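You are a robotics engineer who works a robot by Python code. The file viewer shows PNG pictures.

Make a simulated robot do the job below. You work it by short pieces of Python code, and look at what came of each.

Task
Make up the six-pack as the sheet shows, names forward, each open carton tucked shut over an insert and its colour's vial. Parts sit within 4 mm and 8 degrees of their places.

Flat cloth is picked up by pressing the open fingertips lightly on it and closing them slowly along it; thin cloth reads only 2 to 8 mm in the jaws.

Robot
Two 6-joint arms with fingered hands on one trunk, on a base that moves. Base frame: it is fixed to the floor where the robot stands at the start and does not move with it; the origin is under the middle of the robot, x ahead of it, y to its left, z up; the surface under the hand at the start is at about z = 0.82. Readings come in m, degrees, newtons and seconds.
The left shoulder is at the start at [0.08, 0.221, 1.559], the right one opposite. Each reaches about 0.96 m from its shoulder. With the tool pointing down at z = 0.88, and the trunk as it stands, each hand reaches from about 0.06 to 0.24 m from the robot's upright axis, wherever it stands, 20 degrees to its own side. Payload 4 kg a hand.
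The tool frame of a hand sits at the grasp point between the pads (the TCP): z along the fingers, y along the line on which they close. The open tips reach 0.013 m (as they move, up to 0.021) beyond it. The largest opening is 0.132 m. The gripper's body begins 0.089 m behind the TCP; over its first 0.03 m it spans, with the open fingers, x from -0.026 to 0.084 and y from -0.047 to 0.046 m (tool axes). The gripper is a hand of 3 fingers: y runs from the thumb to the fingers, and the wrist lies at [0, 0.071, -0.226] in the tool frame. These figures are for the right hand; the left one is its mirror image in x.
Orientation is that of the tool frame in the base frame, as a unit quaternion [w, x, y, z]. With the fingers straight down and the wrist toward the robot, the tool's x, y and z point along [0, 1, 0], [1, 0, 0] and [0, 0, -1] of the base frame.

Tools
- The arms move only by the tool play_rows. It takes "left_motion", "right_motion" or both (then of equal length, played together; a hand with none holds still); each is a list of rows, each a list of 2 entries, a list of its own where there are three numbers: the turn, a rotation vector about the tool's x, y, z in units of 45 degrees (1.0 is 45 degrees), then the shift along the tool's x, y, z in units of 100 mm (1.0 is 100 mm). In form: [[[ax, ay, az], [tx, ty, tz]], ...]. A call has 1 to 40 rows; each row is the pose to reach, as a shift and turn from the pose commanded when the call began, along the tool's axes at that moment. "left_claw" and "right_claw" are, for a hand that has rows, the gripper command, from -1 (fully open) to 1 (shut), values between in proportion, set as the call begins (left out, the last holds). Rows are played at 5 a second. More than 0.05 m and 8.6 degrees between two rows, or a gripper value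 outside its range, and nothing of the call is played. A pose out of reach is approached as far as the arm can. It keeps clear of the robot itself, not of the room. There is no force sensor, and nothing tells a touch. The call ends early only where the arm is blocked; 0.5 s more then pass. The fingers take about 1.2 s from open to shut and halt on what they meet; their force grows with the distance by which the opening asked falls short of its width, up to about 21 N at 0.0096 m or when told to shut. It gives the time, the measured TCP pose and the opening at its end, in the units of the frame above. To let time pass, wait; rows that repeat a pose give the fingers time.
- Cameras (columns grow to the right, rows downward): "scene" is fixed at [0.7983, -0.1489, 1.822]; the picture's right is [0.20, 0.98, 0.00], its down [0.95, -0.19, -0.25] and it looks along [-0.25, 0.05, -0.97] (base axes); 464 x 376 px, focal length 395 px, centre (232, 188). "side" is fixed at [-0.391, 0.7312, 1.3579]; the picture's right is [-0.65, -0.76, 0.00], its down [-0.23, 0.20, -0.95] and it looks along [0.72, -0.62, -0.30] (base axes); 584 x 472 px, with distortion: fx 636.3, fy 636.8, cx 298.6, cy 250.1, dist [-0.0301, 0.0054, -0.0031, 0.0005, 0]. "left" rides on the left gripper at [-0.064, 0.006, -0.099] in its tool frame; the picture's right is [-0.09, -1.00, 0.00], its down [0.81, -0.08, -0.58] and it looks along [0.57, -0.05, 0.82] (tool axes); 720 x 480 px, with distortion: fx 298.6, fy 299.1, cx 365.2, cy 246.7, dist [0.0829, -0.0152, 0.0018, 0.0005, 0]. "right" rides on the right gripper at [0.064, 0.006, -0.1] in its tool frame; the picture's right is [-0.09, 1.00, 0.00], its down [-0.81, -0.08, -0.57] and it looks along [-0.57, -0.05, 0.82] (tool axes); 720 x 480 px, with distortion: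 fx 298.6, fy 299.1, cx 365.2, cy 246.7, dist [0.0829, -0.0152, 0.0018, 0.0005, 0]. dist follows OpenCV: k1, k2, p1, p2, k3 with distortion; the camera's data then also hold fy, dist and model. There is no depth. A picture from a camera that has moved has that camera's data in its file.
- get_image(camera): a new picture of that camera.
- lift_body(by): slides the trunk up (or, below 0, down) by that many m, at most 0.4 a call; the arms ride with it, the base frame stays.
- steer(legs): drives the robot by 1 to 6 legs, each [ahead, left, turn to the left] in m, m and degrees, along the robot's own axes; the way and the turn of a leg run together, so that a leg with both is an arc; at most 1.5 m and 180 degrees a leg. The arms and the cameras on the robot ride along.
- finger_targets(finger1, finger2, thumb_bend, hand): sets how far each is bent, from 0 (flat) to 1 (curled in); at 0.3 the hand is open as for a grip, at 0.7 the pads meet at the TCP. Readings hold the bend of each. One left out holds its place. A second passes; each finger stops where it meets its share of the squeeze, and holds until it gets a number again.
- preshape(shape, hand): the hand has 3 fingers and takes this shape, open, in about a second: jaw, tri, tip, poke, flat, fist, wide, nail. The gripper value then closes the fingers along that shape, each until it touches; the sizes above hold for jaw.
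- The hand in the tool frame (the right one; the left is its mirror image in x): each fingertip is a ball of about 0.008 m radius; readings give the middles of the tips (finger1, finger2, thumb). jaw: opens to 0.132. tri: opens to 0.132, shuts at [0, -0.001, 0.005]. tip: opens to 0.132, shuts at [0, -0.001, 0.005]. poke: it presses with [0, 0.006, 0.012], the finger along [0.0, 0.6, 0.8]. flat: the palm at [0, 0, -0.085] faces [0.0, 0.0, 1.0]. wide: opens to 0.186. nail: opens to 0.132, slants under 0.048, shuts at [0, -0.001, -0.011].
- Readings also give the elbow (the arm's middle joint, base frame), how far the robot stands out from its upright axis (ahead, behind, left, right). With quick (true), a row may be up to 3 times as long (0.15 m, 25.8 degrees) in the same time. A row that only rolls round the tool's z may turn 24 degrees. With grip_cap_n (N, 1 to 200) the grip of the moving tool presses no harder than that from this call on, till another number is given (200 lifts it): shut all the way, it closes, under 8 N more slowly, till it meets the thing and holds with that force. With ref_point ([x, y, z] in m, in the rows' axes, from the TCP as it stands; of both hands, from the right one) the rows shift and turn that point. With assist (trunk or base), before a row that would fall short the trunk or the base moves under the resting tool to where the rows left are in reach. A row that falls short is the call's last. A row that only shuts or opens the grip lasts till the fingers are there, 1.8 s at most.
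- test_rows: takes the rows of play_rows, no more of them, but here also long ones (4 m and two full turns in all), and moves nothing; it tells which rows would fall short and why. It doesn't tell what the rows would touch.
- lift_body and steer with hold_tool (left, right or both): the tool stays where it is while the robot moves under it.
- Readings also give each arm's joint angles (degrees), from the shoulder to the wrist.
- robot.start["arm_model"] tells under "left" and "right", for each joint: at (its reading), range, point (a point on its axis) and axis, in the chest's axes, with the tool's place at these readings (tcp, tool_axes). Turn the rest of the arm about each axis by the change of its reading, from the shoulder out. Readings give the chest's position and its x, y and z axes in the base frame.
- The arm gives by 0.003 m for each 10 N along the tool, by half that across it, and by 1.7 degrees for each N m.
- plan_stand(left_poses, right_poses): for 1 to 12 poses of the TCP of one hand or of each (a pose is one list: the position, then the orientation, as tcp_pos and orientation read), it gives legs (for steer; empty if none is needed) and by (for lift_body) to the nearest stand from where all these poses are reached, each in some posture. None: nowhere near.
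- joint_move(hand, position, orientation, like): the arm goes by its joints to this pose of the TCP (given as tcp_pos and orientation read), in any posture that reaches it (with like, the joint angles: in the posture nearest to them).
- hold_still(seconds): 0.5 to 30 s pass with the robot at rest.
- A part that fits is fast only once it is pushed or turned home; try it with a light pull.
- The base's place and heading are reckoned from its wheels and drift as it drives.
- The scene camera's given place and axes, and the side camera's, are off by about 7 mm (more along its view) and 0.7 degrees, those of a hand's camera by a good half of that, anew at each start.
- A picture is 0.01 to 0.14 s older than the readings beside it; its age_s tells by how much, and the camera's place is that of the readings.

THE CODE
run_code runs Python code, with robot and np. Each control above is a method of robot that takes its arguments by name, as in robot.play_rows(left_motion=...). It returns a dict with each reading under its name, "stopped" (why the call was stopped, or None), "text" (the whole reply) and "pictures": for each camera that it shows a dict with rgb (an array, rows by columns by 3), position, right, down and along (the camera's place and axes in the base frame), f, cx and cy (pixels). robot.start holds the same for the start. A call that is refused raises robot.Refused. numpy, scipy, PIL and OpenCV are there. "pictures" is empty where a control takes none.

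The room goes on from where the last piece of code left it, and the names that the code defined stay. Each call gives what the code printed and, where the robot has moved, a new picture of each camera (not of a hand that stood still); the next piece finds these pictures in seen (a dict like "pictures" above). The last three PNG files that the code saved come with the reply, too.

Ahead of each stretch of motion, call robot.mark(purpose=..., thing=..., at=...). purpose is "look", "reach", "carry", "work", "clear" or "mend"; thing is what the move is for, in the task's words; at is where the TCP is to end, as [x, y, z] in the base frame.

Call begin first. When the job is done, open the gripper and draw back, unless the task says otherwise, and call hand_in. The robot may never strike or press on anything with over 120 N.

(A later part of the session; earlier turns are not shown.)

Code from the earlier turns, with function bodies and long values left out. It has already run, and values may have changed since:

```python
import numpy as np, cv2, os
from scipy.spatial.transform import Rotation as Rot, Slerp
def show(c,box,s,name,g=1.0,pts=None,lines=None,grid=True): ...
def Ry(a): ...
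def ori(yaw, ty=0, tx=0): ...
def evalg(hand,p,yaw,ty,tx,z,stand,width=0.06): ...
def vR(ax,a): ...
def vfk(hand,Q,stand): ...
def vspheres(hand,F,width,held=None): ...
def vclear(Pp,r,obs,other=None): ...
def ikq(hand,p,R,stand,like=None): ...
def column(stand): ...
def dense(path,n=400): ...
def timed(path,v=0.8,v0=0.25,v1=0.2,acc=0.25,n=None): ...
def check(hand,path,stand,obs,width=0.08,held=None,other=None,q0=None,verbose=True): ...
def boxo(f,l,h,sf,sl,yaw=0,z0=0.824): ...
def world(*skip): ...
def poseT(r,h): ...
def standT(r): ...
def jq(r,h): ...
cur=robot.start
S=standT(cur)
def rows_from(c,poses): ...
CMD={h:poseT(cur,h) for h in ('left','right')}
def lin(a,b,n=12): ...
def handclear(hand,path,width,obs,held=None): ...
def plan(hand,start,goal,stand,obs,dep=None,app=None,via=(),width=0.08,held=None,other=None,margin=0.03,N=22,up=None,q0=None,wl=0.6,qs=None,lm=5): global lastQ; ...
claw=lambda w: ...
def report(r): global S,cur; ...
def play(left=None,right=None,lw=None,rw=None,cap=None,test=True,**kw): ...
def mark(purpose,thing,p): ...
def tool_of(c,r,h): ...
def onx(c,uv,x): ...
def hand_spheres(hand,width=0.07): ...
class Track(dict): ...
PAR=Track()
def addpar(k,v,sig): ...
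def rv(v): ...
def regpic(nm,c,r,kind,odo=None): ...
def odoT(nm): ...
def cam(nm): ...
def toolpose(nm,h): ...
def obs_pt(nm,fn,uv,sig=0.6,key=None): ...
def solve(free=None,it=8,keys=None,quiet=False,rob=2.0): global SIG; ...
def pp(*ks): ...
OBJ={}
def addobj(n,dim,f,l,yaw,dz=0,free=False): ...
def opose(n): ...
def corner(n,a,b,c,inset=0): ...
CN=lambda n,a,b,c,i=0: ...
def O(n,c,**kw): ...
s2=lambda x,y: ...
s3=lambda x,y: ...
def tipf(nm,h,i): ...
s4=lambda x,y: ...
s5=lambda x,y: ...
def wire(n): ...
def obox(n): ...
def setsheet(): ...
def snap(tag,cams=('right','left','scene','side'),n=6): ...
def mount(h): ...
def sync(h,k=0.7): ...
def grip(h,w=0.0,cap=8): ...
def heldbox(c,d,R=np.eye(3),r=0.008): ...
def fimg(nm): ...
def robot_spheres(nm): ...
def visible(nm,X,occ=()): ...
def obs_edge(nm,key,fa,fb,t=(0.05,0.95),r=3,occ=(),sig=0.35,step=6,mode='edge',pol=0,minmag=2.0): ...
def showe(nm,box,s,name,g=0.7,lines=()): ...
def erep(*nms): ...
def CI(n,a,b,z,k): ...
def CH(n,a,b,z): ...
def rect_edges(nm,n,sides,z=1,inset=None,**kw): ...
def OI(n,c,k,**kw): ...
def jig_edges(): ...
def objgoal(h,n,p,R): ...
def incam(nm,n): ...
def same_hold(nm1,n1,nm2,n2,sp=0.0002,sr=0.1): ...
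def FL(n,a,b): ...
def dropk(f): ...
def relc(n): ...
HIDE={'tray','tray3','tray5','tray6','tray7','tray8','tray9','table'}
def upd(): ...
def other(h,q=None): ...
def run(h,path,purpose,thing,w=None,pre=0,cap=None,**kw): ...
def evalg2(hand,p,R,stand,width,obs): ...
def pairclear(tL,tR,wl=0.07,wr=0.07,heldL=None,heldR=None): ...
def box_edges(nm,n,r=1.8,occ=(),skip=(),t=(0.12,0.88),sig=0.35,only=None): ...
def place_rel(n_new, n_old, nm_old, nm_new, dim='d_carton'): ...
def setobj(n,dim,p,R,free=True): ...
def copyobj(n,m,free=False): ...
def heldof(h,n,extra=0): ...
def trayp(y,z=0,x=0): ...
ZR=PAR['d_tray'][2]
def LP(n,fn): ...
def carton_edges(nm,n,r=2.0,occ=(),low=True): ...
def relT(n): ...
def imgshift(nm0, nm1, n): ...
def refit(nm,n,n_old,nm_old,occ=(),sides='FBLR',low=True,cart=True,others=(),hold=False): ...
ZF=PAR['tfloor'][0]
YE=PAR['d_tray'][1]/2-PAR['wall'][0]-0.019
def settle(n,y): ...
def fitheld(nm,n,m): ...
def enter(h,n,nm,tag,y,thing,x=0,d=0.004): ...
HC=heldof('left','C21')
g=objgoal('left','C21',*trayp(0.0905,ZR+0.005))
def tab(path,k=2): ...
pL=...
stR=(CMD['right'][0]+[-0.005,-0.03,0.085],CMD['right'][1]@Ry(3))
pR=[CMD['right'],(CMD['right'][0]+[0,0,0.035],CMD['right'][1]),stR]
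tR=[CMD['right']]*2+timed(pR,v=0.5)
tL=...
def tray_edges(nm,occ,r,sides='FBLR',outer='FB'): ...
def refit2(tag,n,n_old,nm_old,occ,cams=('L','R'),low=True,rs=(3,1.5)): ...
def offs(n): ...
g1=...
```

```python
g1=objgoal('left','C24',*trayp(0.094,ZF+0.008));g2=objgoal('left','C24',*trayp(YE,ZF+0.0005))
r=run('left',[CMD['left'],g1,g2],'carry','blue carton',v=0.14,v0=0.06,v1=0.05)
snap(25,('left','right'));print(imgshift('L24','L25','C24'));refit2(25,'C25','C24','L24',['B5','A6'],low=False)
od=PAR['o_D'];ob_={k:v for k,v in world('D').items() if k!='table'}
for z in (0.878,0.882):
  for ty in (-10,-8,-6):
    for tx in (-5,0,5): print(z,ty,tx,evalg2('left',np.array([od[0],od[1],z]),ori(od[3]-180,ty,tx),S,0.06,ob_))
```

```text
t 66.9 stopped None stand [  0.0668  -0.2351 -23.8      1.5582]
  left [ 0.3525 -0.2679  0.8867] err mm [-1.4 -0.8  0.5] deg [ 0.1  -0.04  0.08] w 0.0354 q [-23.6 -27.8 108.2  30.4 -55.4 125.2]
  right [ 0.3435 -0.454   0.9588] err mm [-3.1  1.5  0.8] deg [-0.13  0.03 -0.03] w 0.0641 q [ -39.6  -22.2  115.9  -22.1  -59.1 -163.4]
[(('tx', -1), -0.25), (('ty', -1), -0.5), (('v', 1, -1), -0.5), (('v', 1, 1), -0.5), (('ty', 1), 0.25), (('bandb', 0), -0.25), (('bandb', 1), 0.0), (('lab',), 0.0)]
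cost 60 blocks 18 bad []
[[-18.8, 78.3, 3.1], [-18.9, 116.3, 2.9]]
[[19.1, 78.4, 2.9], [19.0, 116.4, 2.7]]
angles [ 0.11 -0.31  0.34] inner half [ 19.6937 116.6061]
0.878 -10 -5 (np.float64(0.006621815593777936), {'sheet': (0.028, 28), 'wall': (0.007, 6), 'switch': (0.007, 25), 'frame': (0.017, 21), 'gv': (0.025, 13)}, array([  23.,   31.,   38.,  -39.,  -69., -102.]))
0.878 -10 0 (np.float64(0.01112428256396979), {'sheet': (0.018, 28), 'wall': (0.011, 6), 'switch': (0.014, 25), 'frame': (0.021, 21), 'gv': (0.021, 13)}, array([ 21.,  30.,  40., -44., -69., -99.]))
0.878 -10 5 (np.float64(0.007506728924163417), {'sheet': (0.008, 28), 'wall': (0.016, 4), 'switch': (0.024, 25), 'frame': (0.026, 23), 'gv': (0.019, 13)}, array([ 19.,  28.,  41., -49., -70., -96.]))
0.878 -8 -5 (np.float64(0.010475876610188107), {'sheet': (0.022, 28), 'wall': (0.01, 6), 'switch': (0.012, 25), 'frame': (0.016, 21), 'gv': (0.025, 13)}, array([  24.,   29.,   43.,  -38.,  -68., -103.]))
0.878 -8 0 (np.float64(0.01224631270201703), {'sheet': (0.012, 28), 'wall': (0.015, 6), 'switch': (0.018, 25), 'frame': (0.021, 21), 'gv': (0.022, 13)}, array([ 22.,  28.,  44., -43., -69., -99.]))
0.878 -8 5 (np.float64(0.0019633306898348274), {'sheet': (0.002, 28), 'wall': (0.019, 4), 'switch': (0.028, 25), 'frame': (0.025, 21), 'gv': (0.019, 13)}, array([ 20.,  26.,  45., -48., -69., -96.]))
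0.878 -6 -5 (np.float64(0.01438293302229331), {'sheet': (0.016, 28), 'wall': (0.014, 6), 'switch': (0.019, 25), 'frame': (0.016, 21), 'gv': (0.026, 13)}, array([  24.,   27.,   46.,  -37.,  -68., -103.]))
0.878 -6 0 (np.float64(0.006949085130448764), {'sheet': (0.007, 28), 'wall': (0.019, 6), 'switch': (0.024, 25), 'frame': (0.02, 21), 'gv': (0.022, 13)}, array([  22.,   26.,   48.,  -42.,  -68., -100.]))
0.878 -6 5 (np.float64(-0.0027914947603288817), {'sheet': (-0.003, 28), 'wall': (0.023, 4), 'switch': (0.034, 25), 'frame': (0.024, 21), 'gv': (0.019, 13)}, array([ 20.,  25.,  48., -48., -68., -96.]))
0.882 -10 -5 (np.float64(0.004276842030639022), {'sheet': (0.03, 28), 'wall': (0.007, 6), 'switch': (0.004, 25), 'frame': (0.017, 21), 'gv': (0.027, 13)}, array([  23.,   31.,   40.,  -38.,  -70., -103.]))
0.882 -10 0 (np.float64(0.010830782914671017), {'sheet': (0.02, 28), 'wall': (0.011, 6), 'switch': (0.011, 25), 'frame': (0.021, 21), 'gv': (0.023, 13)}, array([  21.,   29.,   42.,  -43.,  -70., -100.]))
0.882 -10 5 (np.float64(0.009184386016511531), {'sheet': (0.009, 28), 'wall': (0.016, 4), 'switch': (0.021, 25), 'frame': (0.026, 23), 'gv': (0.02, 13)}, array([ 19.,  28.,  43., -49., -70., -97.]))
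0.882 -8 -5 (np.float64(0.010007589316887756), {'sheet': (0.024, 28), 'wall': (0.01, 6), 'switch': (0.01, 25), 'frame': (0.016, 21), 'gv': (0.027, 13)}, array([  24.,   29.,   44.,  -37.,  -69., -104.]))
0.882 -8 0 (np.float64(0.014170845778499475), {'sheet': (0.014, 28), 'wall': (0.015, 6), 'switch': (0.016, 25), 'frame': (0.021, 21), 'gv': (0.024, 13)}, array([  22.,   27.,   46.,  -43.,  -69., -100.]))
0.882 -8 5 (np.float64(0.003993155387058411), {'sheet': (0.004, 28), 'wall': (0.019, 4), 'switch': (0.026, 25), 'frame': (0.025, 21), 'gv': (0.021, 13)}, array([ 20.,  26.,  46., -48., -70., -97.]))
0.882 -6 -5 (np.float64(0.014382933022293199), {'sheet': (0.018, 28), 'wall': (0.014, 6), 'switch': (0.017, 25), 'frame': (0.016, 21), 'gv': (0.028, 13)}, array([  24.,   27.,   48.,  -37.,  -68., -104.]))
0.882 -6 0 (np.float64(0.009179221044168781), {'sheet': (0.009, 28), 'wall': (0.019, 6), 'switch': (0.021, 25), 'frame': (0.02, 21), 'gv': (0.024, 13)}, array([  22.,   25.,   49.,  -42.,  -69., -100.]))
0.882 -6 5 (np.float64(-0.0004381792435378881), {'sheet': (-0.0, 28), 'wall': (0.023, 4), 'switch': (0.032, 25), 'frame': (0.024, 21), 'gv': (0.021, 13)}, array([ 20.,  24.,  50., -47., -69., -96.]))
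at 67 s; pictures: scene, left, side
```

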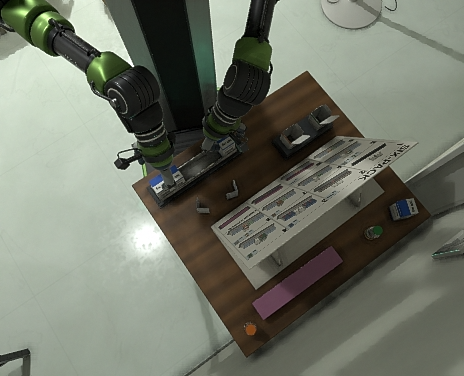

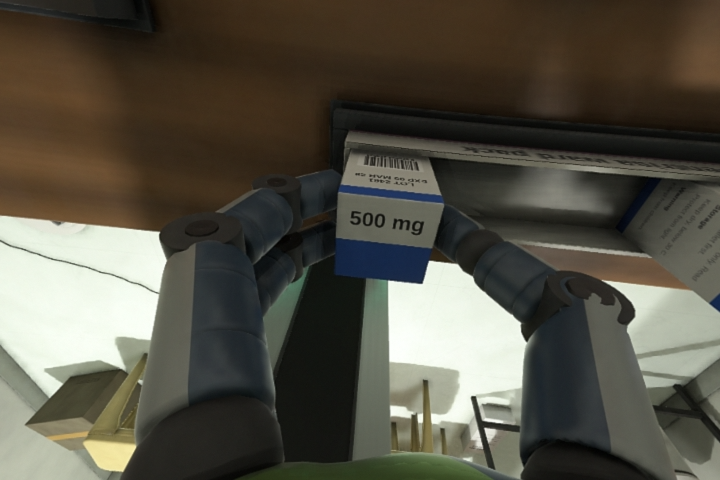

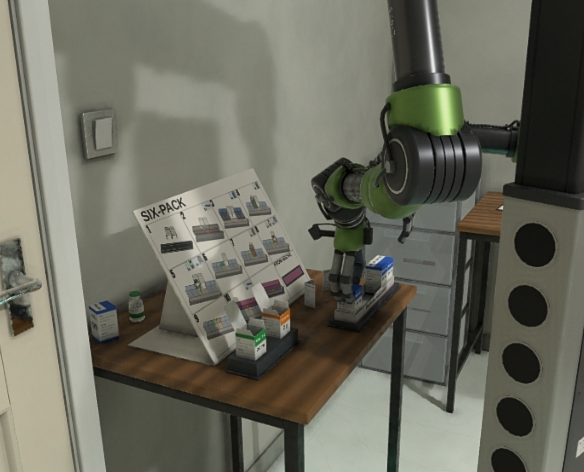

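```python
settle('C1',0.0974);upd();sync('left',0.7)
gD=(np.array([od[0],od[1],0.880]),ori(od[3]-180,-7.5,-1.5));W=world()
via=[(np.array([0.42,-0.26,1.0]),ori(45,10,-15)),(np.array([0.56,-0.18,1.13]),ori(-20,25,-40)),(np.array([0.71,-0.10,1.13]),ori(-85,33)),(np.array([0.77,-0.04,1.0]),ori(-110,10))]
pL=plan('left',CMD['left'],gD,S,W,dep=[0,0,0.025],app=[0.0015,0.001,0.016],width=0.06,other=other('left'),margin=0.024,N=40,via=via,lm=4)
check('left',pL,S,W,0.06,None,other('left'));tab(pL)
```

```text
left len 27.1 qmin [ -25.  -29.   46.  -41. -111. -107.] qmax [ 24.  27. 131.  30. -55. 128.] near {'sheet': (0.015, 59, 28), 'strutL': (0.03, 30, 24), 'wall': (0.015, 59, 6), 'switch': (0.01, 58, 25), 'frame': (0.019, 58, 21), 'D': (0.011, 59, 24), 'gv': (0.024, 59, 13), 'T': (0.018, 0, 24), 'C1': (0.01, 0, 24), 'column': (0.024, 30, 37)}
[[   0.353   -0.268    0.887   -0.006    0.046   -0.999   89.382]
 [   0.353   -0.268    0.912   -0.006    0.046   -0.999   89.382]
 [   0.366   -0.259    0.93     0.036    0.089   -0.995   82.871]
 [   0.386   -0.244    0.944    0.107    0.143   -0.984   73.125]
 [   0.408   -0.228    0.957    0.19     0.185   -0.964   62.408]
 [   0.432   -0.212    0.971    0.28     0.209   -0.937   51.215]
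 [   0.455   -0.195    0.984    0.369    0.213   -0.905   39.519]
 [   0.479   -0.179    0.998    0.454    0.199   -0.869   27.148]
 [   0.502   -0.163    1.012    0.53     0.167   -0.831   13.927]
 [   0.526   -0.147    1.027    0.594    0.121   -0.795   -0.208]
 [   0.549   -0.132    1.044    0.64     0.063   -0.766  -15.031]
 [   0.572   -0.117    1.063    0.66     0.003   -0.751  -29.736]
 [   0.594   -0.102    1.086    0.656   -0.057   -0.753  -43.346]
 [   0.616   -0.087    1.11     0.628   -0.109   -0.77   -55.434]
 [   0.639   -0.073    1.13     0.576   -0.149   -0.804  -65.805]
 [   0.667   -0.062    1.133    0.493   -0.174   -0.853  -74.371]
 [   0.694   -0.052    1.113    0.388   -0.184   -0.903  -82.22 ]
 [   0.721   -0.042    1.083    0.276   -0.177   -0.945  -90.034]
 [   0.745   -0.032    1.049    0.163   -0.15    -0.975  -97.883]
 [   0.761   -0.024    1.011    0.062   -0.105   -0.993 -105.336]
 [   0.757   -0.018    0.959   -0.012   -0.046   -0.999 -110.799]
 [   0.752   -0.011    0.911   -0.093    0.013   -0.996 -113.327]
 [   0.754   -0.008    0.888   -0.13     0.029   -0.991 -113.68 ]]
at 67 s; pictures: none, as the robot has not moved
```

```python
k=len(pL)-5;print(pL[k][0])
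tp=timed(pL[:k+1],v=0.85,v0=0.2,v1=0.15,acc=0.12);print(len(tp))
if len(tp)>38: tp=timed(pL[:k+1],v=0.9,v0=0.2,v1=0.15,acc=0.14,n=38)
mark('reach','blue carton',gD[0]);r=play(left=[CMD['left']]*2+tp,lw=0.06)
snap(26,('left','right'))
def nowclear(h,width=None,held=None,obs=None):
    obs=obs or world();F=vfk(h,jq(cur,h),S);e=poseT(cur,h)[0]-F['p'][0];Pp,rr=vspheres(h,F,width or cur[h+'_width'],held);D=vclear(Pp+e,rr,obs)[0]
    return {k:(round(float(D[:,i].min()),3),int(D[:,i].argmin())) for i,k in enumerate(obs) if D[:,i].min()<0.035}
print(nowclear('left'))
show(cam('L26'),(200,0,600,400),3.5,'a.png',0.7,lines=wire('D'),pts=[PAR['gvtop']])
```

```text
[ 0.752  -0.015   0.9332]
37
Traceback (most recent call last):
  File "code65", line 5, in <module>
    mark('reach','blue carton',gD[0]);r=play(left=[CMD['left']]*2+tp,lw=0.06)
                                        ~~~~^^^^^^^^^^^^^^^^^^^^^^^^^^^^^^^^^
  File "code18", line 19, in play
    if 'every row is in reach' not in t: raise RuntimeError(t)
                                         ^^^^^^^^^^^^^^^^^^^^^
RuntimeError: left hand would fall short: row 31 (row 31: joint 5 at its end (1 is at the shoulder); short by 0.022 m and 328.0 degrees; another posture of the arm reaches the last pose; with assist the robot looks for a place from which the rows are in reach)
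left fingertips at the last pose, as now bent (base frame): [[0.683, 0.266, 0.928], [0.707, 0.267, 0.927], [0.694, 0.316, 0.927]]
at 67 s; pictures: scene, side
```

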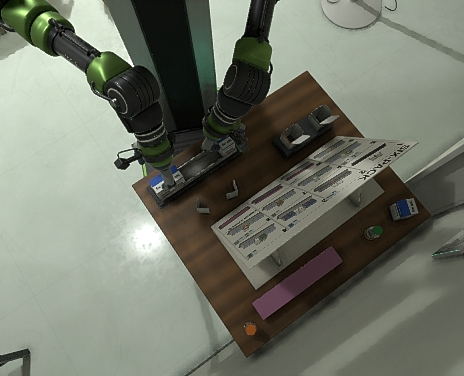

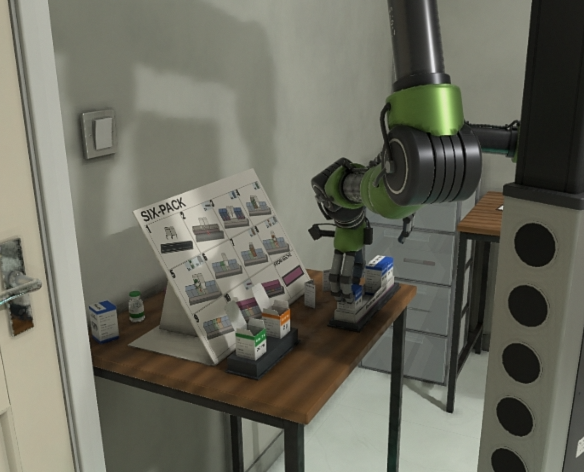

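```python
def rows_from(c,poses):
    p0,Rc=c;out=[];prev=np.zeros(3)
    for p,R in poses:
        v=Rot.from_matrix(Rc.T@R).as_rotvec();n=np.linalg.norm(v)
        if n>1e-6:
            v2=v*(n-2*np.pi)/n
            if np.linalg.norm(v2-prev)<np.linalg.norm(v-prev): v=v2
        prev=v;out.append([(v/np.radians(45)).tolist(),(Rc.T@(p-p0)/0.1).tolist()])
    return out
rw=np.array(rows_from(CMD['left'],tp));print((np.linalg.norm(np.diff(rw[:,0],axis=0),axis=1)*45).round(1))
mark('reach','blue carton',gD[0]);r=play(left=[CMD['left']]*2+tp,lw=0.06)
snap(26,('left','right'))
def nowclear(h,width=None,held=None,obs=None):
    obs=obs or world();F=vfk(h,jq(cur,h),S);e=poseT(cur,h)[0]-F['p'][0];Pp,rr=vspheres(h,F,width or cur[h+'_width'],held);D=vclear(Pp+e,rr,obs)[0]
    return {k:(round(float(D[:,i].min()),3),int(D[:,i].argmin())) for i,k in enumerate(obs) if D[:,i].min()<0.035}
print(nowclear('left'))
show(cam('L26'),(200,0,600,400),3.5,'a.png',0.7,lines=wire('D'),pts=[PAR['gvtop']])
```

```text
[1.1 4.2 5.2 6.3 7.1 7.2 7.2 7.2 7.2 7.2 7.2 7.2 7.2 7.2 7.2 7.2 7.3 7.3 7.3 7.4 7.4 7.5 7.7 8.  8.3 8.5 8.4 7.9 7.2 6.6 6.  5.3 3.8 3.  2.4 1.8]
t 76.6 stopped None stand [  0.0668  -0.2351 -23.8      1.5584]
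  left [ 0.7551 -0.0138  0.931 ] err mm [ 3.1  1.2 -2.2] deg [-0.49  0.11 -0.08] w 0.0595 q [  23.3   20.9   65.1  -36.7  -75.2 -106.3]
  right [ 0.344  -0.4546  0.9601] err mm [-2.6  1.   2.1] deg [-0.03  0.1  -0.04] w 0.0641 q [ -39.7  -22.3  115.9  -22.2  -59.1 -163.3]
{'wall': (0.022, 6), 'switch': (0.022, 1), 'frame': (0.022, 21), 'D': (0.031, 24)}
at 77 s; pictures: scene, left, side, a.png
```

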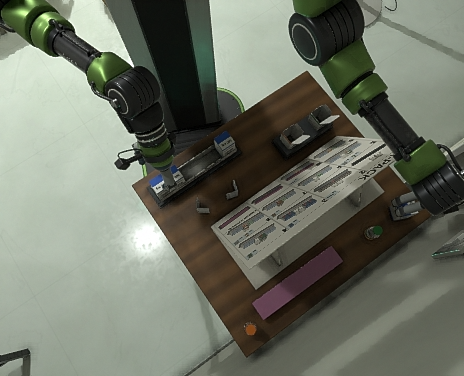

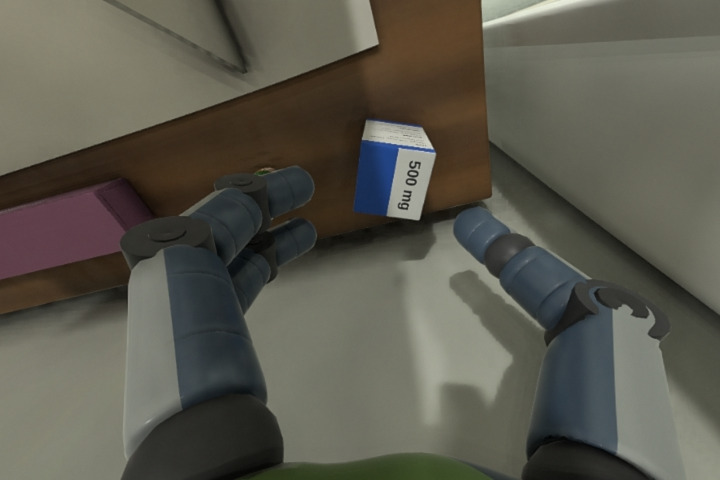

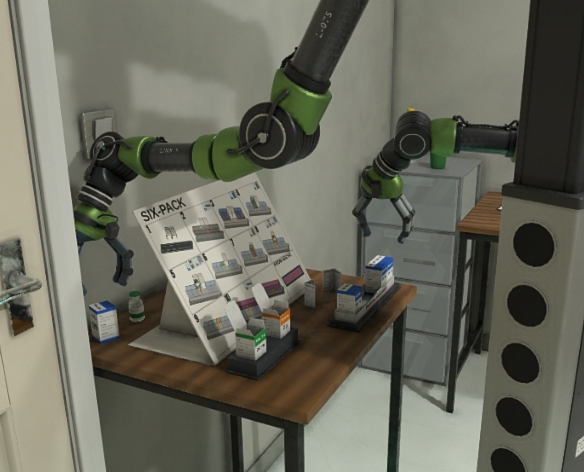

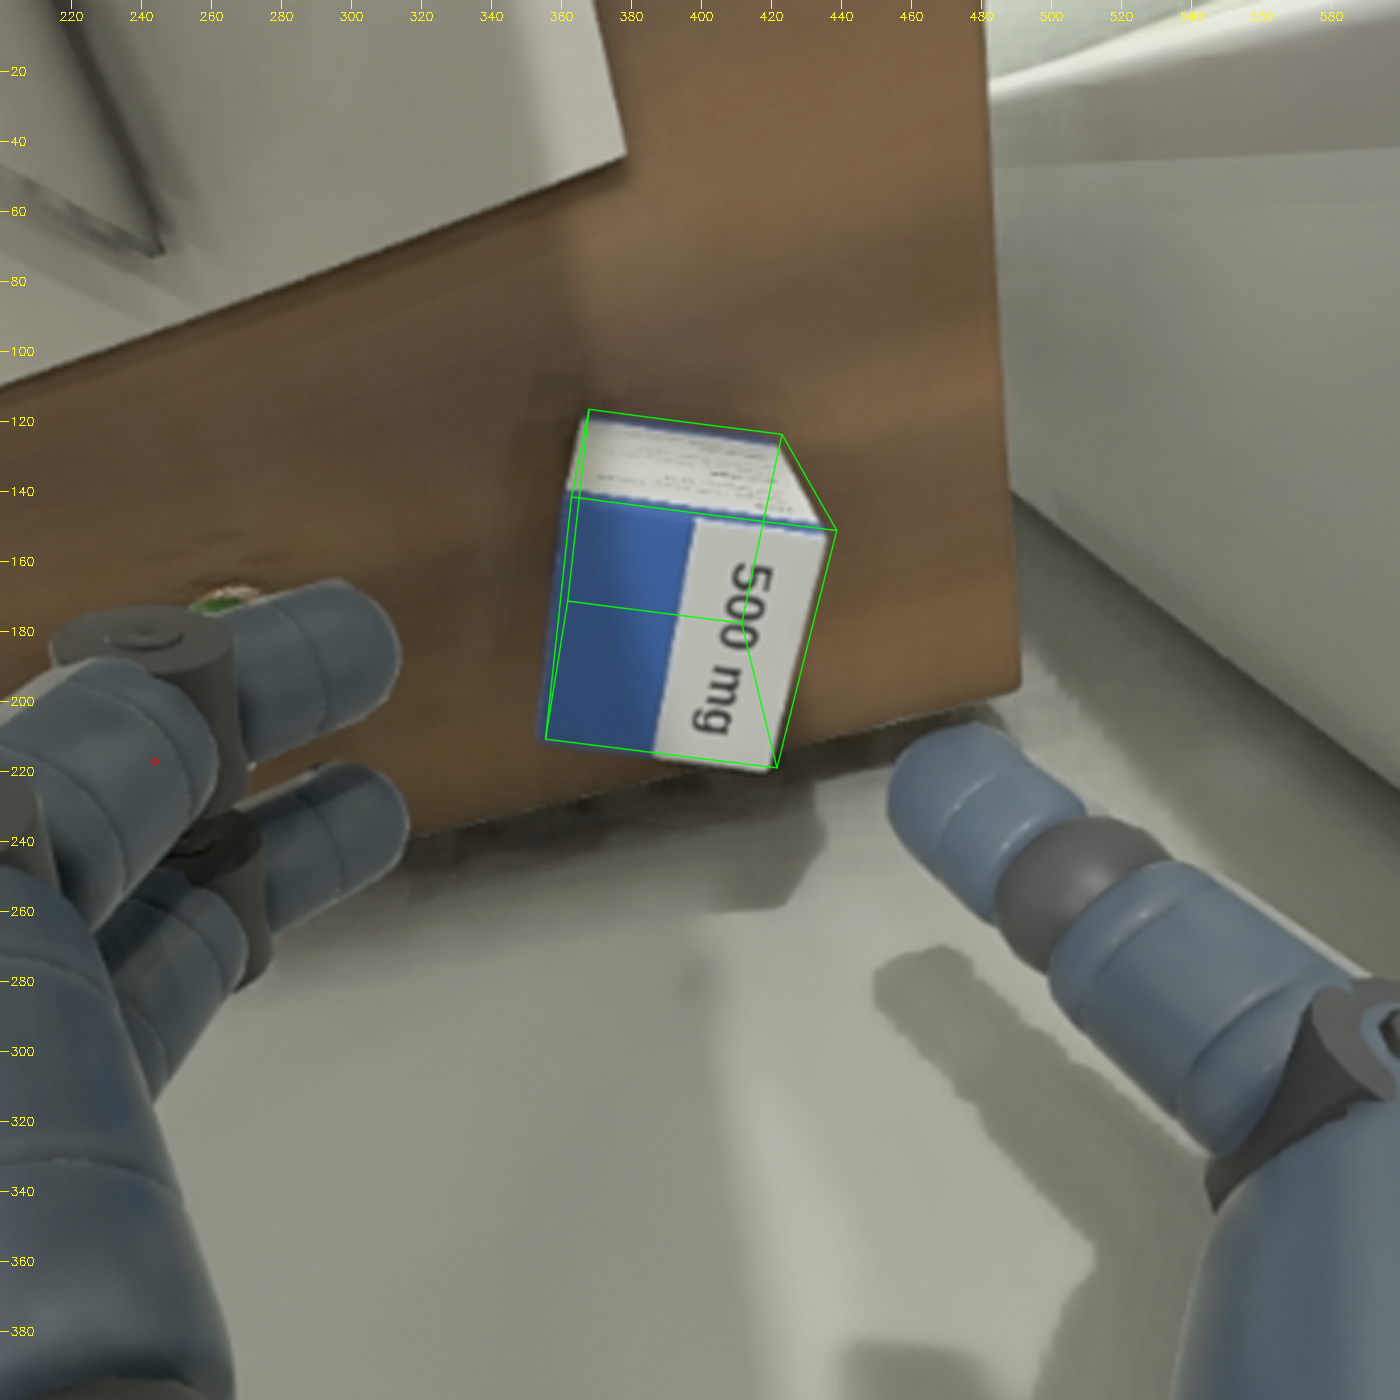

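```python
for rr_ in (4,1.5): carton_edges('L26','D',r=rr_);solve(free=['o_D','n_L26'],quiet=rr_>2)
pp('o_D','n_L26');od=PAR['o_D'];sync('left',0.9);upd()
gD=(np.array([od[0],od[1],0.880]),ori(od[3]-180,-7.5,-1.5))
path=[CMD['left'],pL[-4],(gD[0]+[0.0005,-0.0005,0.012],ori(od[3]-180,-6.8,-1.5)),gD]
check('left',path,S,world(),0.06)
r=run('left',path,'reach','blue carton',v=0.22,v0=0.1,v1=0.08)
print(nowclear('left'))
r=grip('left',0,10);snap(27,('left',));fitheld('L27','D27','D')
```

```text
cost 31 blocks 30 bad []
o_D [ 0.7529 -0.0082  0.     65.8224  0.      0.    ] +- [0.0001 0.0001 0.     0.1992 0.     0.    ]
n_L26 [ 0.0009 -0.0003 -0.0004 -0.0607 -0.1168  0.0112] +- [0.0003 0.0002 0.0003 0.0756 0.0817 0.0927]
left len 1.0 qmin [  22.   21.   46.  -41.  -76. -106.] qmax [  23.   27.   65.  -37.  -69. -101.] near {'sheet': (0.015, 59, 28), 'wall': (0.015, 59, 6), 'switch': (0.012, 41, 25), 'frame': (0.019, 58, 21), 'D': (0.01, 40, 24), 'gv': (0.024, 59, 13)}
t 78.4 stopped None stand [  0.0668  -0.2351 -23.8      1.5584]
  left [ 0.7514 -0.0094  0.882 ] err mm [-1.5 -1.3  2. ] deg [0.17 0.12 0.06] w 0.0595 q [  22.5   27.7   45.2  -41.4  -68.6 -101. ]
  right [ 0.3439 -0.4545  0.9602] err mm [-2.8  1.1  2.2] deg [-0.03  0.1  -0.04] w 0.0641 q [ -39.8  -22.3  116.   -22.3  -59.1 -163.3]
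{'sheet': (0.015, 28), 'wall': (0.016, 6), 'switch': (0.016, 25), 'frame': (0.021, 21), 'D': (0.009, 24), 'gv': (0.024, 13)}
t 80.0 stopped None stand [  0.0668  -0.2351 -23.8      1.5584]
  left [ 0.7518 -0.0092  0.8818] err mm [-1.1 -1.   1.8] deg [0.17 0.12 0.06] w 0.0367 q [  22.6   27.7   45.1  -41.5  -68.6 -101. ]
  right [ 0.3441 -0.4545  0.9602] err mm [-2.6  1.1  2.2] deg [-0.03  0.1  -0.04] w 0.0641 q [ -39.8  -22.3  116.   -22.2  -59.1 -163.3]
cost 9 blocks 8 bad []
o_D27 [ 0.7536 -0.0084 -0.0002 65.5891  0.1444 -1.7535] +- [0.0001 0.0002 0.0002 0.2231 0.1358 0.1596]
at 80 s; pictures: scene, left, side
```

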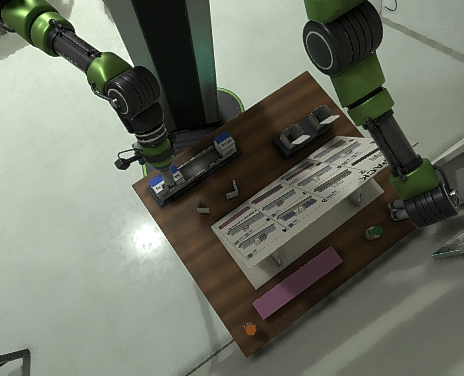

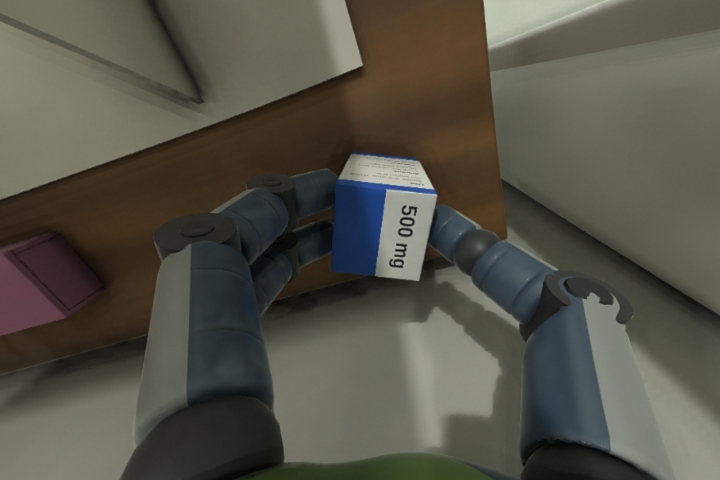

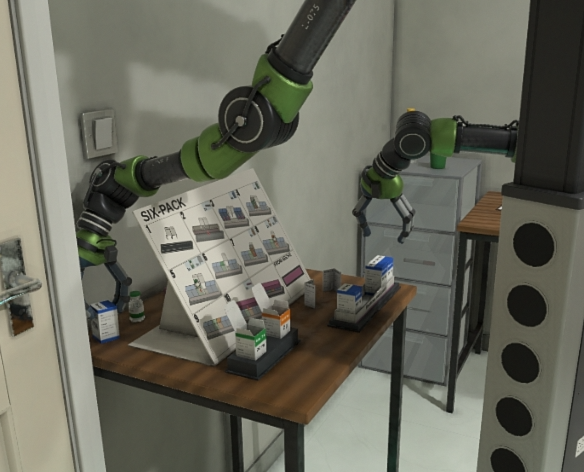

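```python
sync('left',0.5);sync('right',0.8)
HD=heldof('left','D27');W=world('D')
g=objgoal('left','D27',*trayp(0.0475,ZR+0.005));print(g[0],ikq('left',*g,S))
stR=(np.array([0.37,-0.535,0.965]),ori(155,3));qR=ikq('right',*stR,S);print(qR)
via=[(np.array([0.76,-0.03,1.0]),ori(-112,8)),(np.array([0.69,-0.10,1.18]),ori(-115,30)),(np.array([0.5,-0.22,1.1]),ori(-150,10,15))]
pL=plan('left',CMD['left'],g,S,W,dep=[-0.001,0,0.012],app=[0,0,0.015],width=0.038,held=HD,other=other('left',qR),margin=0.024,N=34,via=via,lm=4)
check('left',pL,S,W,0.038,HD,other('left',qR));tab(pL)
pR=lin(CMD['right'],stR);check('right',pR,S,W,0.064)
tL=timed(pL,v=0.8,v0=0.12,v1=0.1,acc=0.1);tR=timed(pR,v=0.4);print(len(tL),pairclear(tL,tR,0.038,0.064,HD).min())
```

```text
[ 0.3534 -0.3175  0.9186] [ -53.0674  -14.4731  104.0474  -37.1676  -87.3496 -105.4926]
[ -18.3764  -19.1098  115.089   -16.9844  -59.7598 -157.7569]
left len 16.2 qmin [ -53.  -15.   46.  -41. -104. -144.] qmax [  22.   27.  127.  -33.  -69. -101.] near {'sheet': (0.015, 0, 40), 'wall': (0.015, 0, 6), 'switch': (0.011, 1, 37), 'frame': (0.022, 0, 21), 'table': (-0.002, 0, 25), 'gv': (0.029, 0, 13), 'jig': (0.023, 59, 25), 'T': (0.003, 59, 27), 'C1': (0.01, 58, 27)}
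[[   0.752   -0.009    0.881   -0.131    0.031   -0.991 -113.952]
 [   0.751   -0.009    0.893   -0.131    0.031   -0.991 -113.952]
 [   0.747   -0.014    0.918   -0.101    0.029   -0.994 -117.301]
 [   0.747   -0.023    0.952   -0.079    0.024   -0.997 -121.888]
 [   0.745   -0.037    0.991   -0.064    0.023   -0.998 -126.245]
 [   0.735   -0.057    1.031   -0.047    0.028   -0.998 -130.163]
 [   0.724   -0.079    1.071   -0.032    0.035   -0.999 -133.967]
 [   0.713   -0.103    1.111   -0.017    0.042   -0.999 -137.758]
 [   0.698   -0.126    1.147   -0.004    0.047   -0.999 -141.56 ]
 [   0.675   -0.149    1.171    0.003    0.052   -0.999 -145.382]
 [   0.64    -0.172    1.174    0.002    0.057   -0.998 -149.235]
 [   0.602   -0.194    1.161   -0.005    0.063   -0.998 -153.118]
 [   0.566   -0.217    1.135   -0.014    0.07    -0.997 -157.02 ]
 [   0.53    -0.238    1.105   -0.023    0.078   -0.997 -160.949]
 [   0.495   -0.26     1.074   -0.031    0.086   -0.996 -164.905]
 [   0.459   -0.28     1.043   -0.038    0.094   -0.995 -168.871]
 [   0.424   -0.299    1.011   -0.044    0.102   -0.994 -172.797]
 [   0.39    -0.315    0.98    -0.049    0.111   -0.993 -176.526]
 [   0.362   -0.32     0.947   -0.053    0.124   -0.991 -179.568]
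 [   0.353   -0.317    0.926   -0.054    0.13    -0.99   179.556]]
right len 3.1 qmin [ -39.  -23.  115.  -22.  -60. -164.] qmax [ -18.  -19.  117.  -17.  -59. -158.] near {}
29 0.047
at 80 s; pictures: none, as the robot has not moved
```

```python
mark('carry','blue carton',g[0]);r=play(left=tL,right=tR);HIDE.add('D');upd()
snap(28)
refit2(28,'D28','D27','L27',['B5','A6','C1'],rs=(4,2.5,1.5));pp('n_L28','n_R28')
showe('L28',(260,0,500,480),3,'a.png',lines=wire('C1')+wire('B5'));showe('R28',(250,220,520,480),5,'b.png',lines=wire('C1')+wire('B5'))
```

```text
t 87.0 stopped None stand [  0.0668  -0.2351 -23.8      1.5585]
  left [ 0.3518 -0.3171  0.9169] err mm [-1.6  0.4 -1.7] deg [ 0.1  -0.29  0.11] w 0.0358 q [ -53.1  -14.2  103.6  -37.8  -87.3 -104.9]
  right [ 0.3705 -0.5362  0.9634] err mm [ 0.5 -1.2 -1.6] deg [ 0.11 -0.16  0.13] w 0.0641 q [ -18.8  -18.4  114.4  -17.1  -59.2 -157.5]
cost 34 blocks 17 bad [(('L28', ('T', 'F', 1, 'wall')), 2.3)]
[[-21.1, 29.3, 31.0], [-21.3, 67.2, 31.2]]
[[16.8, 29.4, 30.8], [16.6, 67.4, 31.0]]
angles [0.25 0.28 0.35] inner half [ 19.6937 116.6061]
n_L28 [-0.0008 -0.0004 -0.0001 -0.0752  0.1547 -0.0468] +- [0.0003 0.0005 0.0003 0.0942 0.0767 0.0763]
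n_R28 [-0.0003  0.0003  0.0003  0.0382  0.1179 -0.0358] +- [0.0003 0.0003 0.0005 0.0767 0.0718 0.0815]
at 87 s; pictures: scene, right, left, side, a.png, b.png
```

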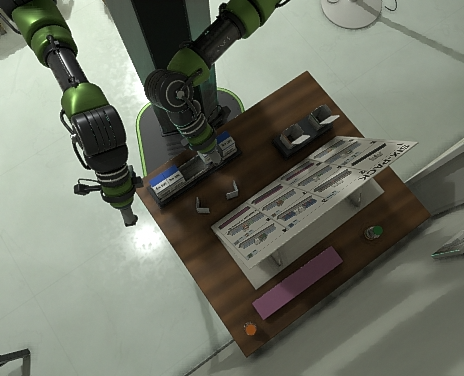

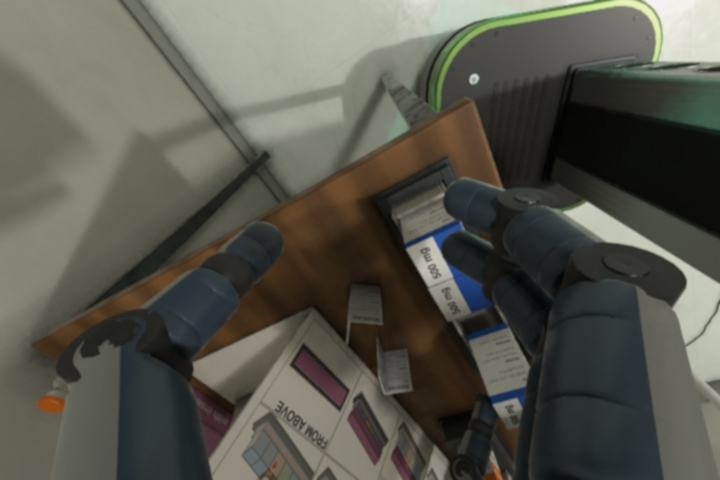

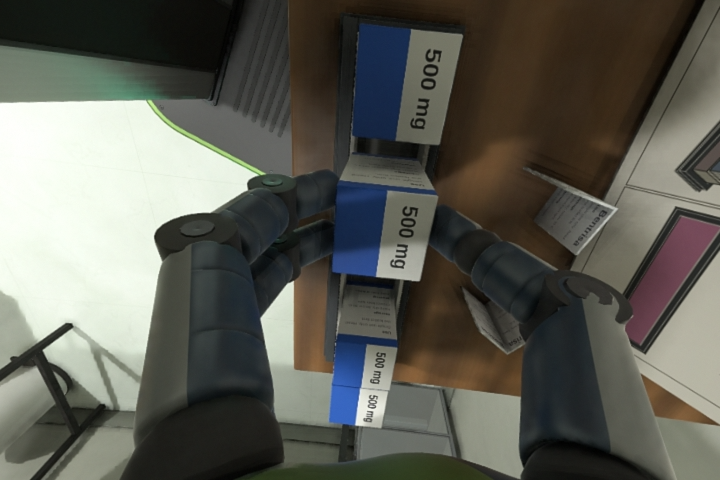

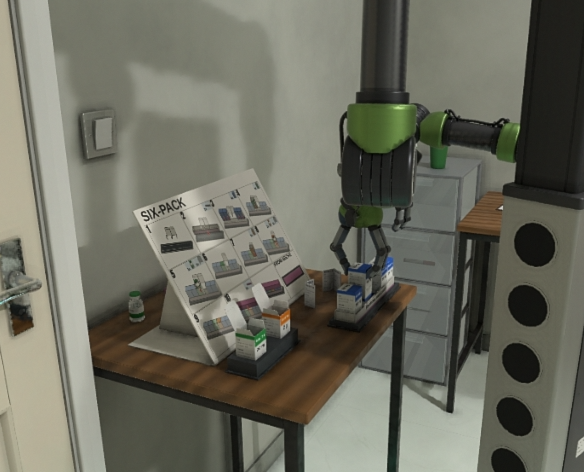

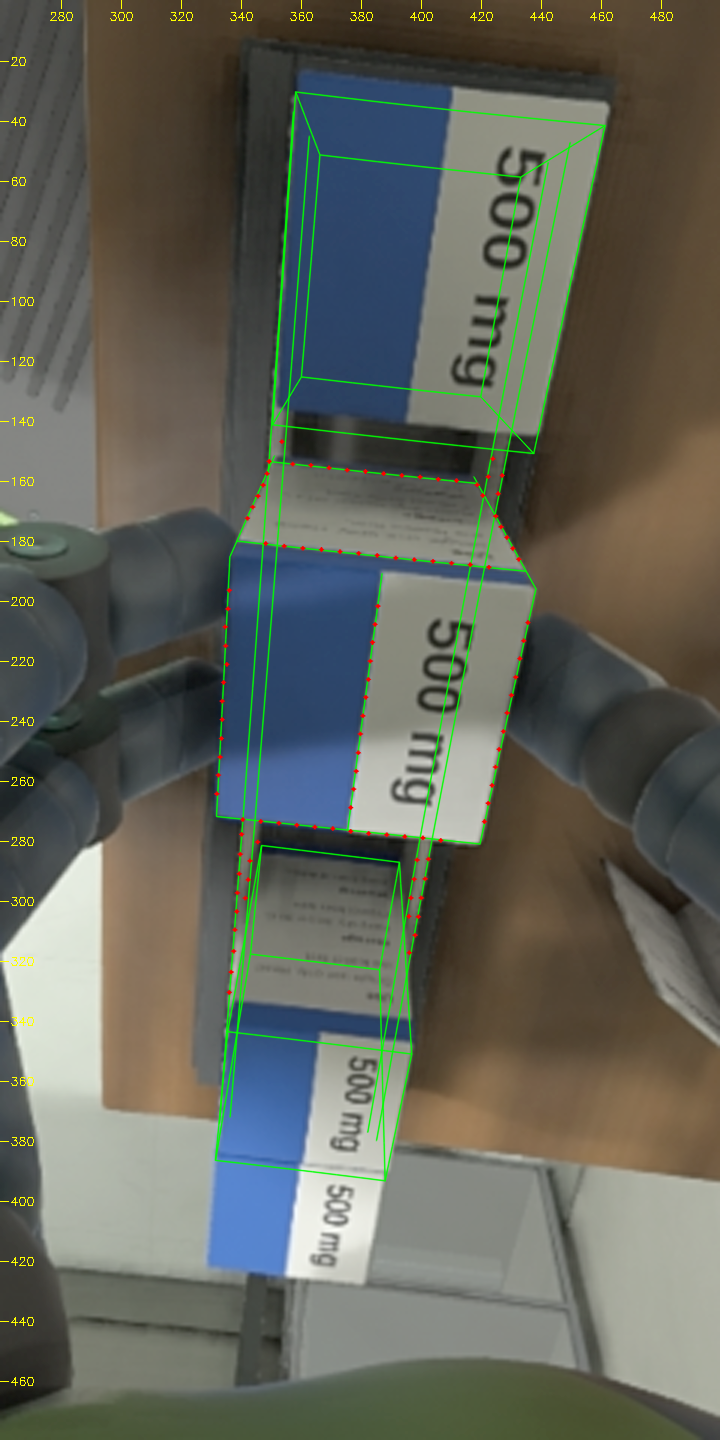

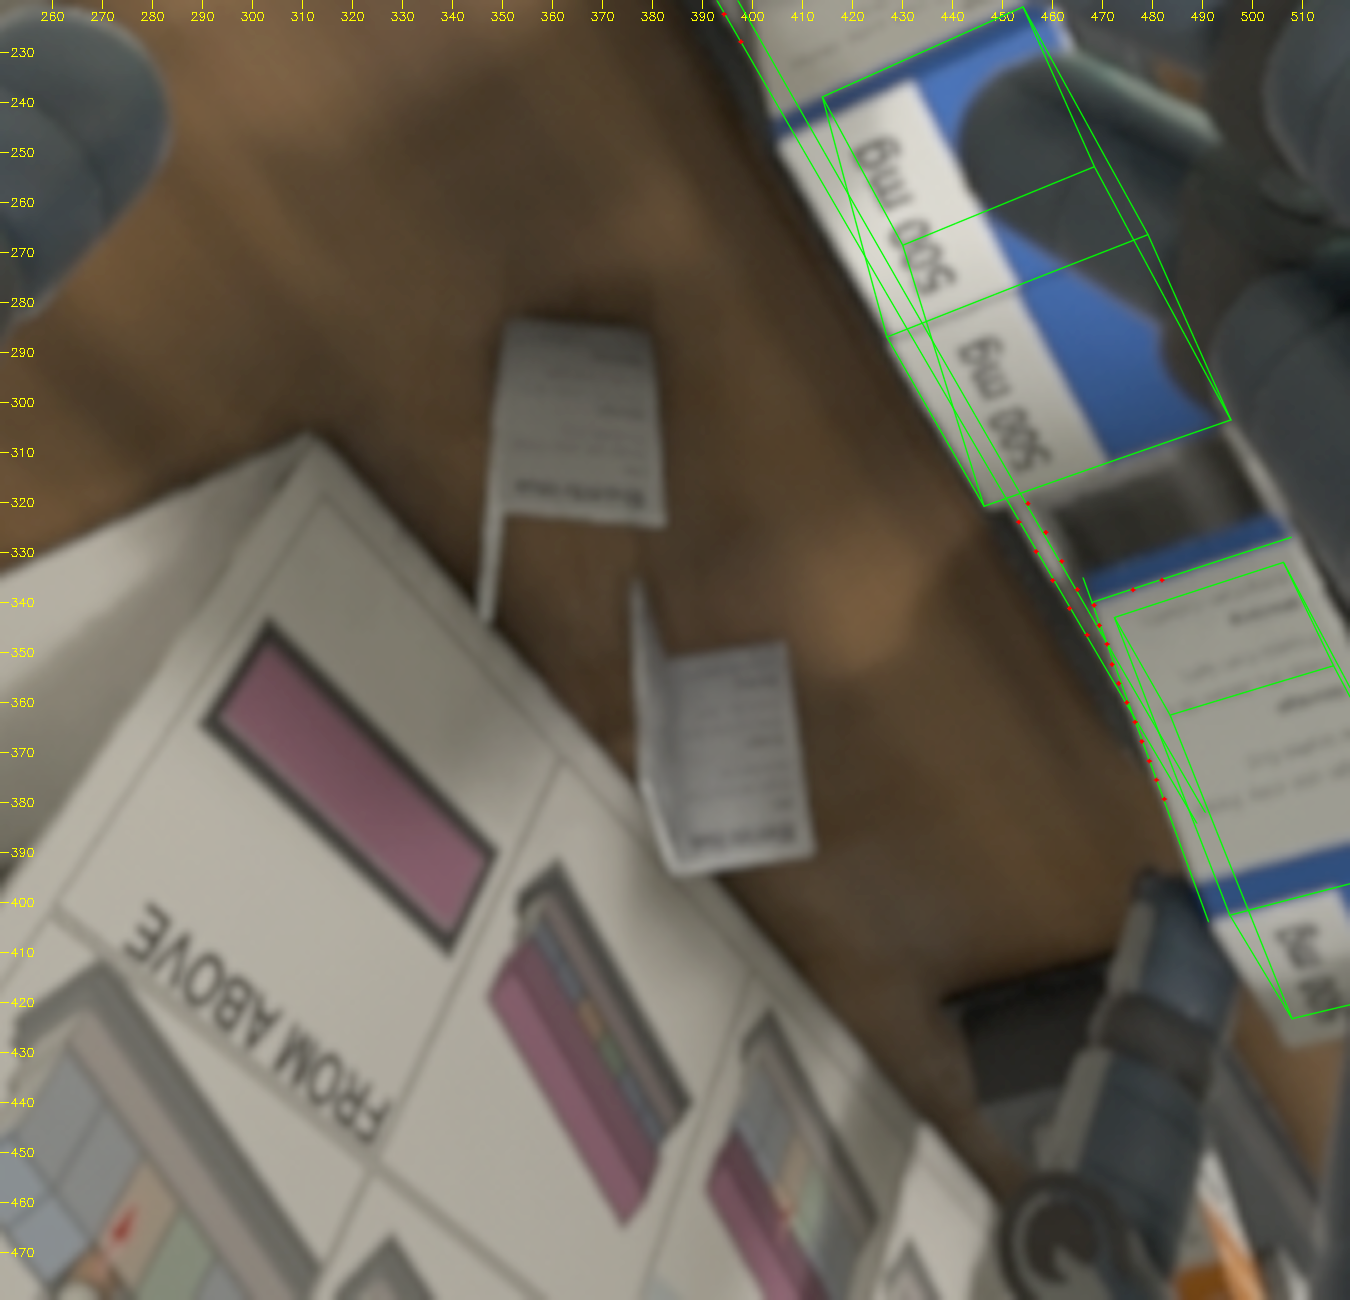

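```python
from PIL import Image
for k in seen: print(k,seen[k]['rgb'].shape)
Image.fromarray(cam('L28')['rgb']).save('a.png');Image.fromarray(cam('R28')['rgb']).save('b.png');Image.fromarray(cam('S28')['rgb']).resize((928,752),Image.BICUBIC).save('c.png')
relT('D28')
for n in ['C1','B5','A6']: print(n,offs(n)*1000,PAR['o_'+n])
print(ZR,ZF,YE,PAR['d_carton'],PAR['d_tray'],PAR['wall'])
```

```text
scene (376, 464, 3)
right (480, 720, 3)
left (480, 720, 3)
side (472, 584, 3)
[[-21.1, 29.3, 31.0], [-21.3, 67.2, 31.2]]
[[16.8, 29.4, 30.8], [16.6, 67.4, 31.0]]
angles [0.25 0.28 0.35] inner half [ 19.6937 116.6061]
C1 [-0.0036 97.4026  2.9786] [ 0.3531 -0.2687  0.0083 -0.8999  0.      0.    ]
B5 [ -0.1091 -59.5043   3.1952] [ 0.3505 -0.4256  0.0084 -1.5815  0.      0.    ]
A6 [ -0.9221 -97.1578   3.2265] [ 0.3491 -0.4632  0.0084 -0.3792  0.      0.    ]
0.027303832753779917 0.0030622659920544835 0.09760605197079984 [0.0379 0.0379 0.0675] [0.0451 0.2389 0.0272] [0.0029]
at 87 s; pictures: a.png, b.png, c.png
```

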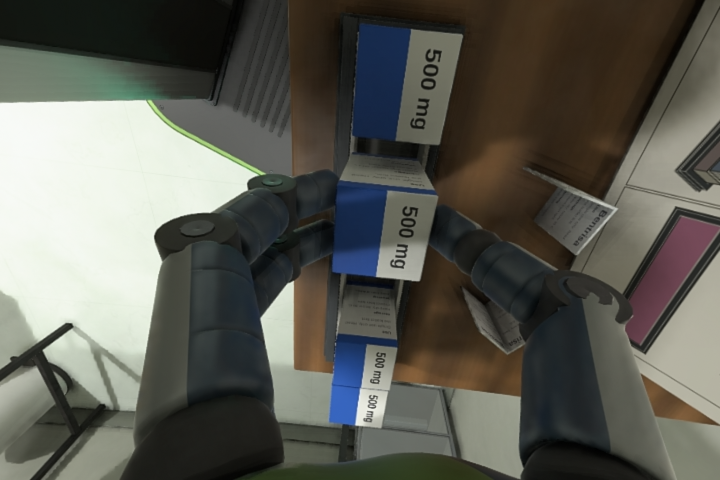

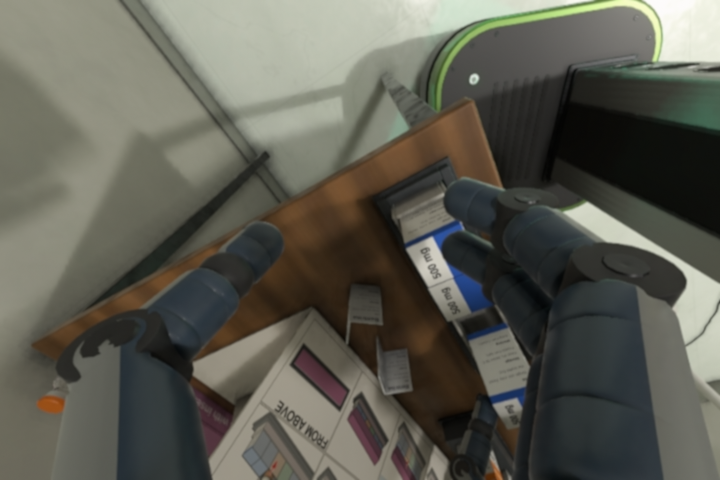

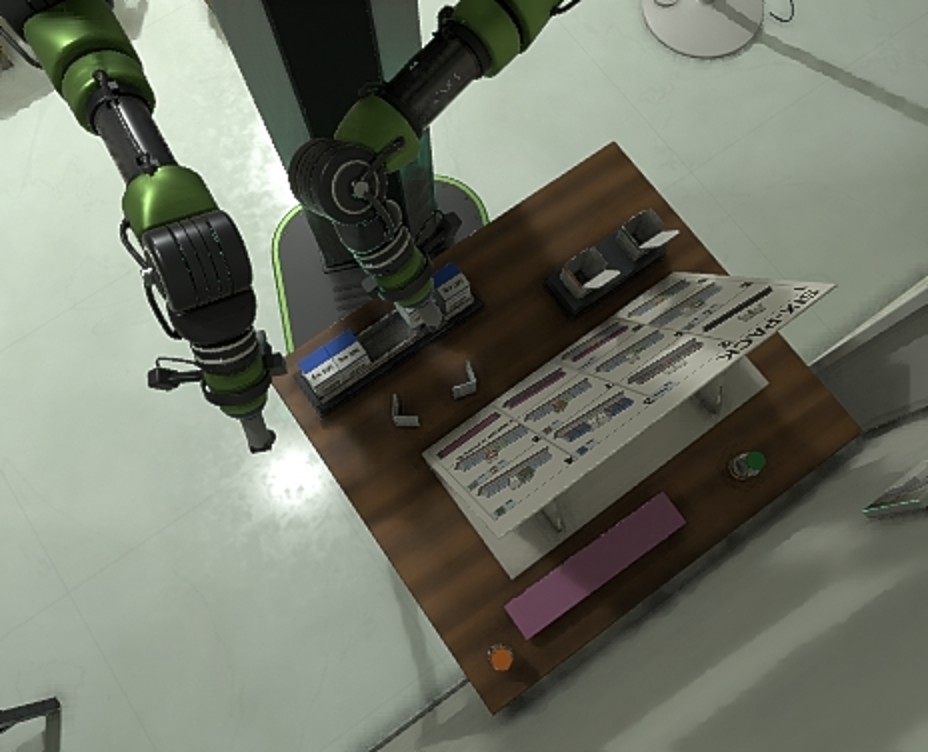

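```python
g=objgoal('left','D28',*trayp(0.051,ZR+0.0025,0.0))
mark('carry','blue carton',g[0]-[0,0,0.026])
play(left=lin(CMD['left'],g,3)[1:])
snap(29,('left','right'))
refit2(29,'D29','D28','L28',['A6','B5','C1'])
showe('L29',(280,0,480,440),3,'a.png')
```

```text
t 87.9 stopped None stand [  0.0668  -0.2351 -23.8      1.5585]
  left [ 0.3542 -0.3135  0.9162] err mm [-1.1  1.  -1.2] deg [ 0.26 -0.23 -0.07] w 0.0358 q [ -52.8  -14.9  103.9  -38.   -86.3 -105.2]
  right [ 0.3705 -0.5361  0.9634] err mm [ 0.5 -1.1 -1.6] deg [ 0.11 -0.16  0.13] w 0.0641 q [ -18.8  -18.4  114.4  -17.1  -59.2 -157.5]
cost 35 blocks 17 bad []
[[-19.0, 32.7, 30.3], [-18.9, 70.6, 30.4]]
[[18.9, 32.6, 30.3], [18.9, 70.5, 30.3]]
angles [-0.12  0.09  0.1 ] inner half [ 19.6937 116.6061]
at 88 s; pictures: scene, left, side, a.png
```

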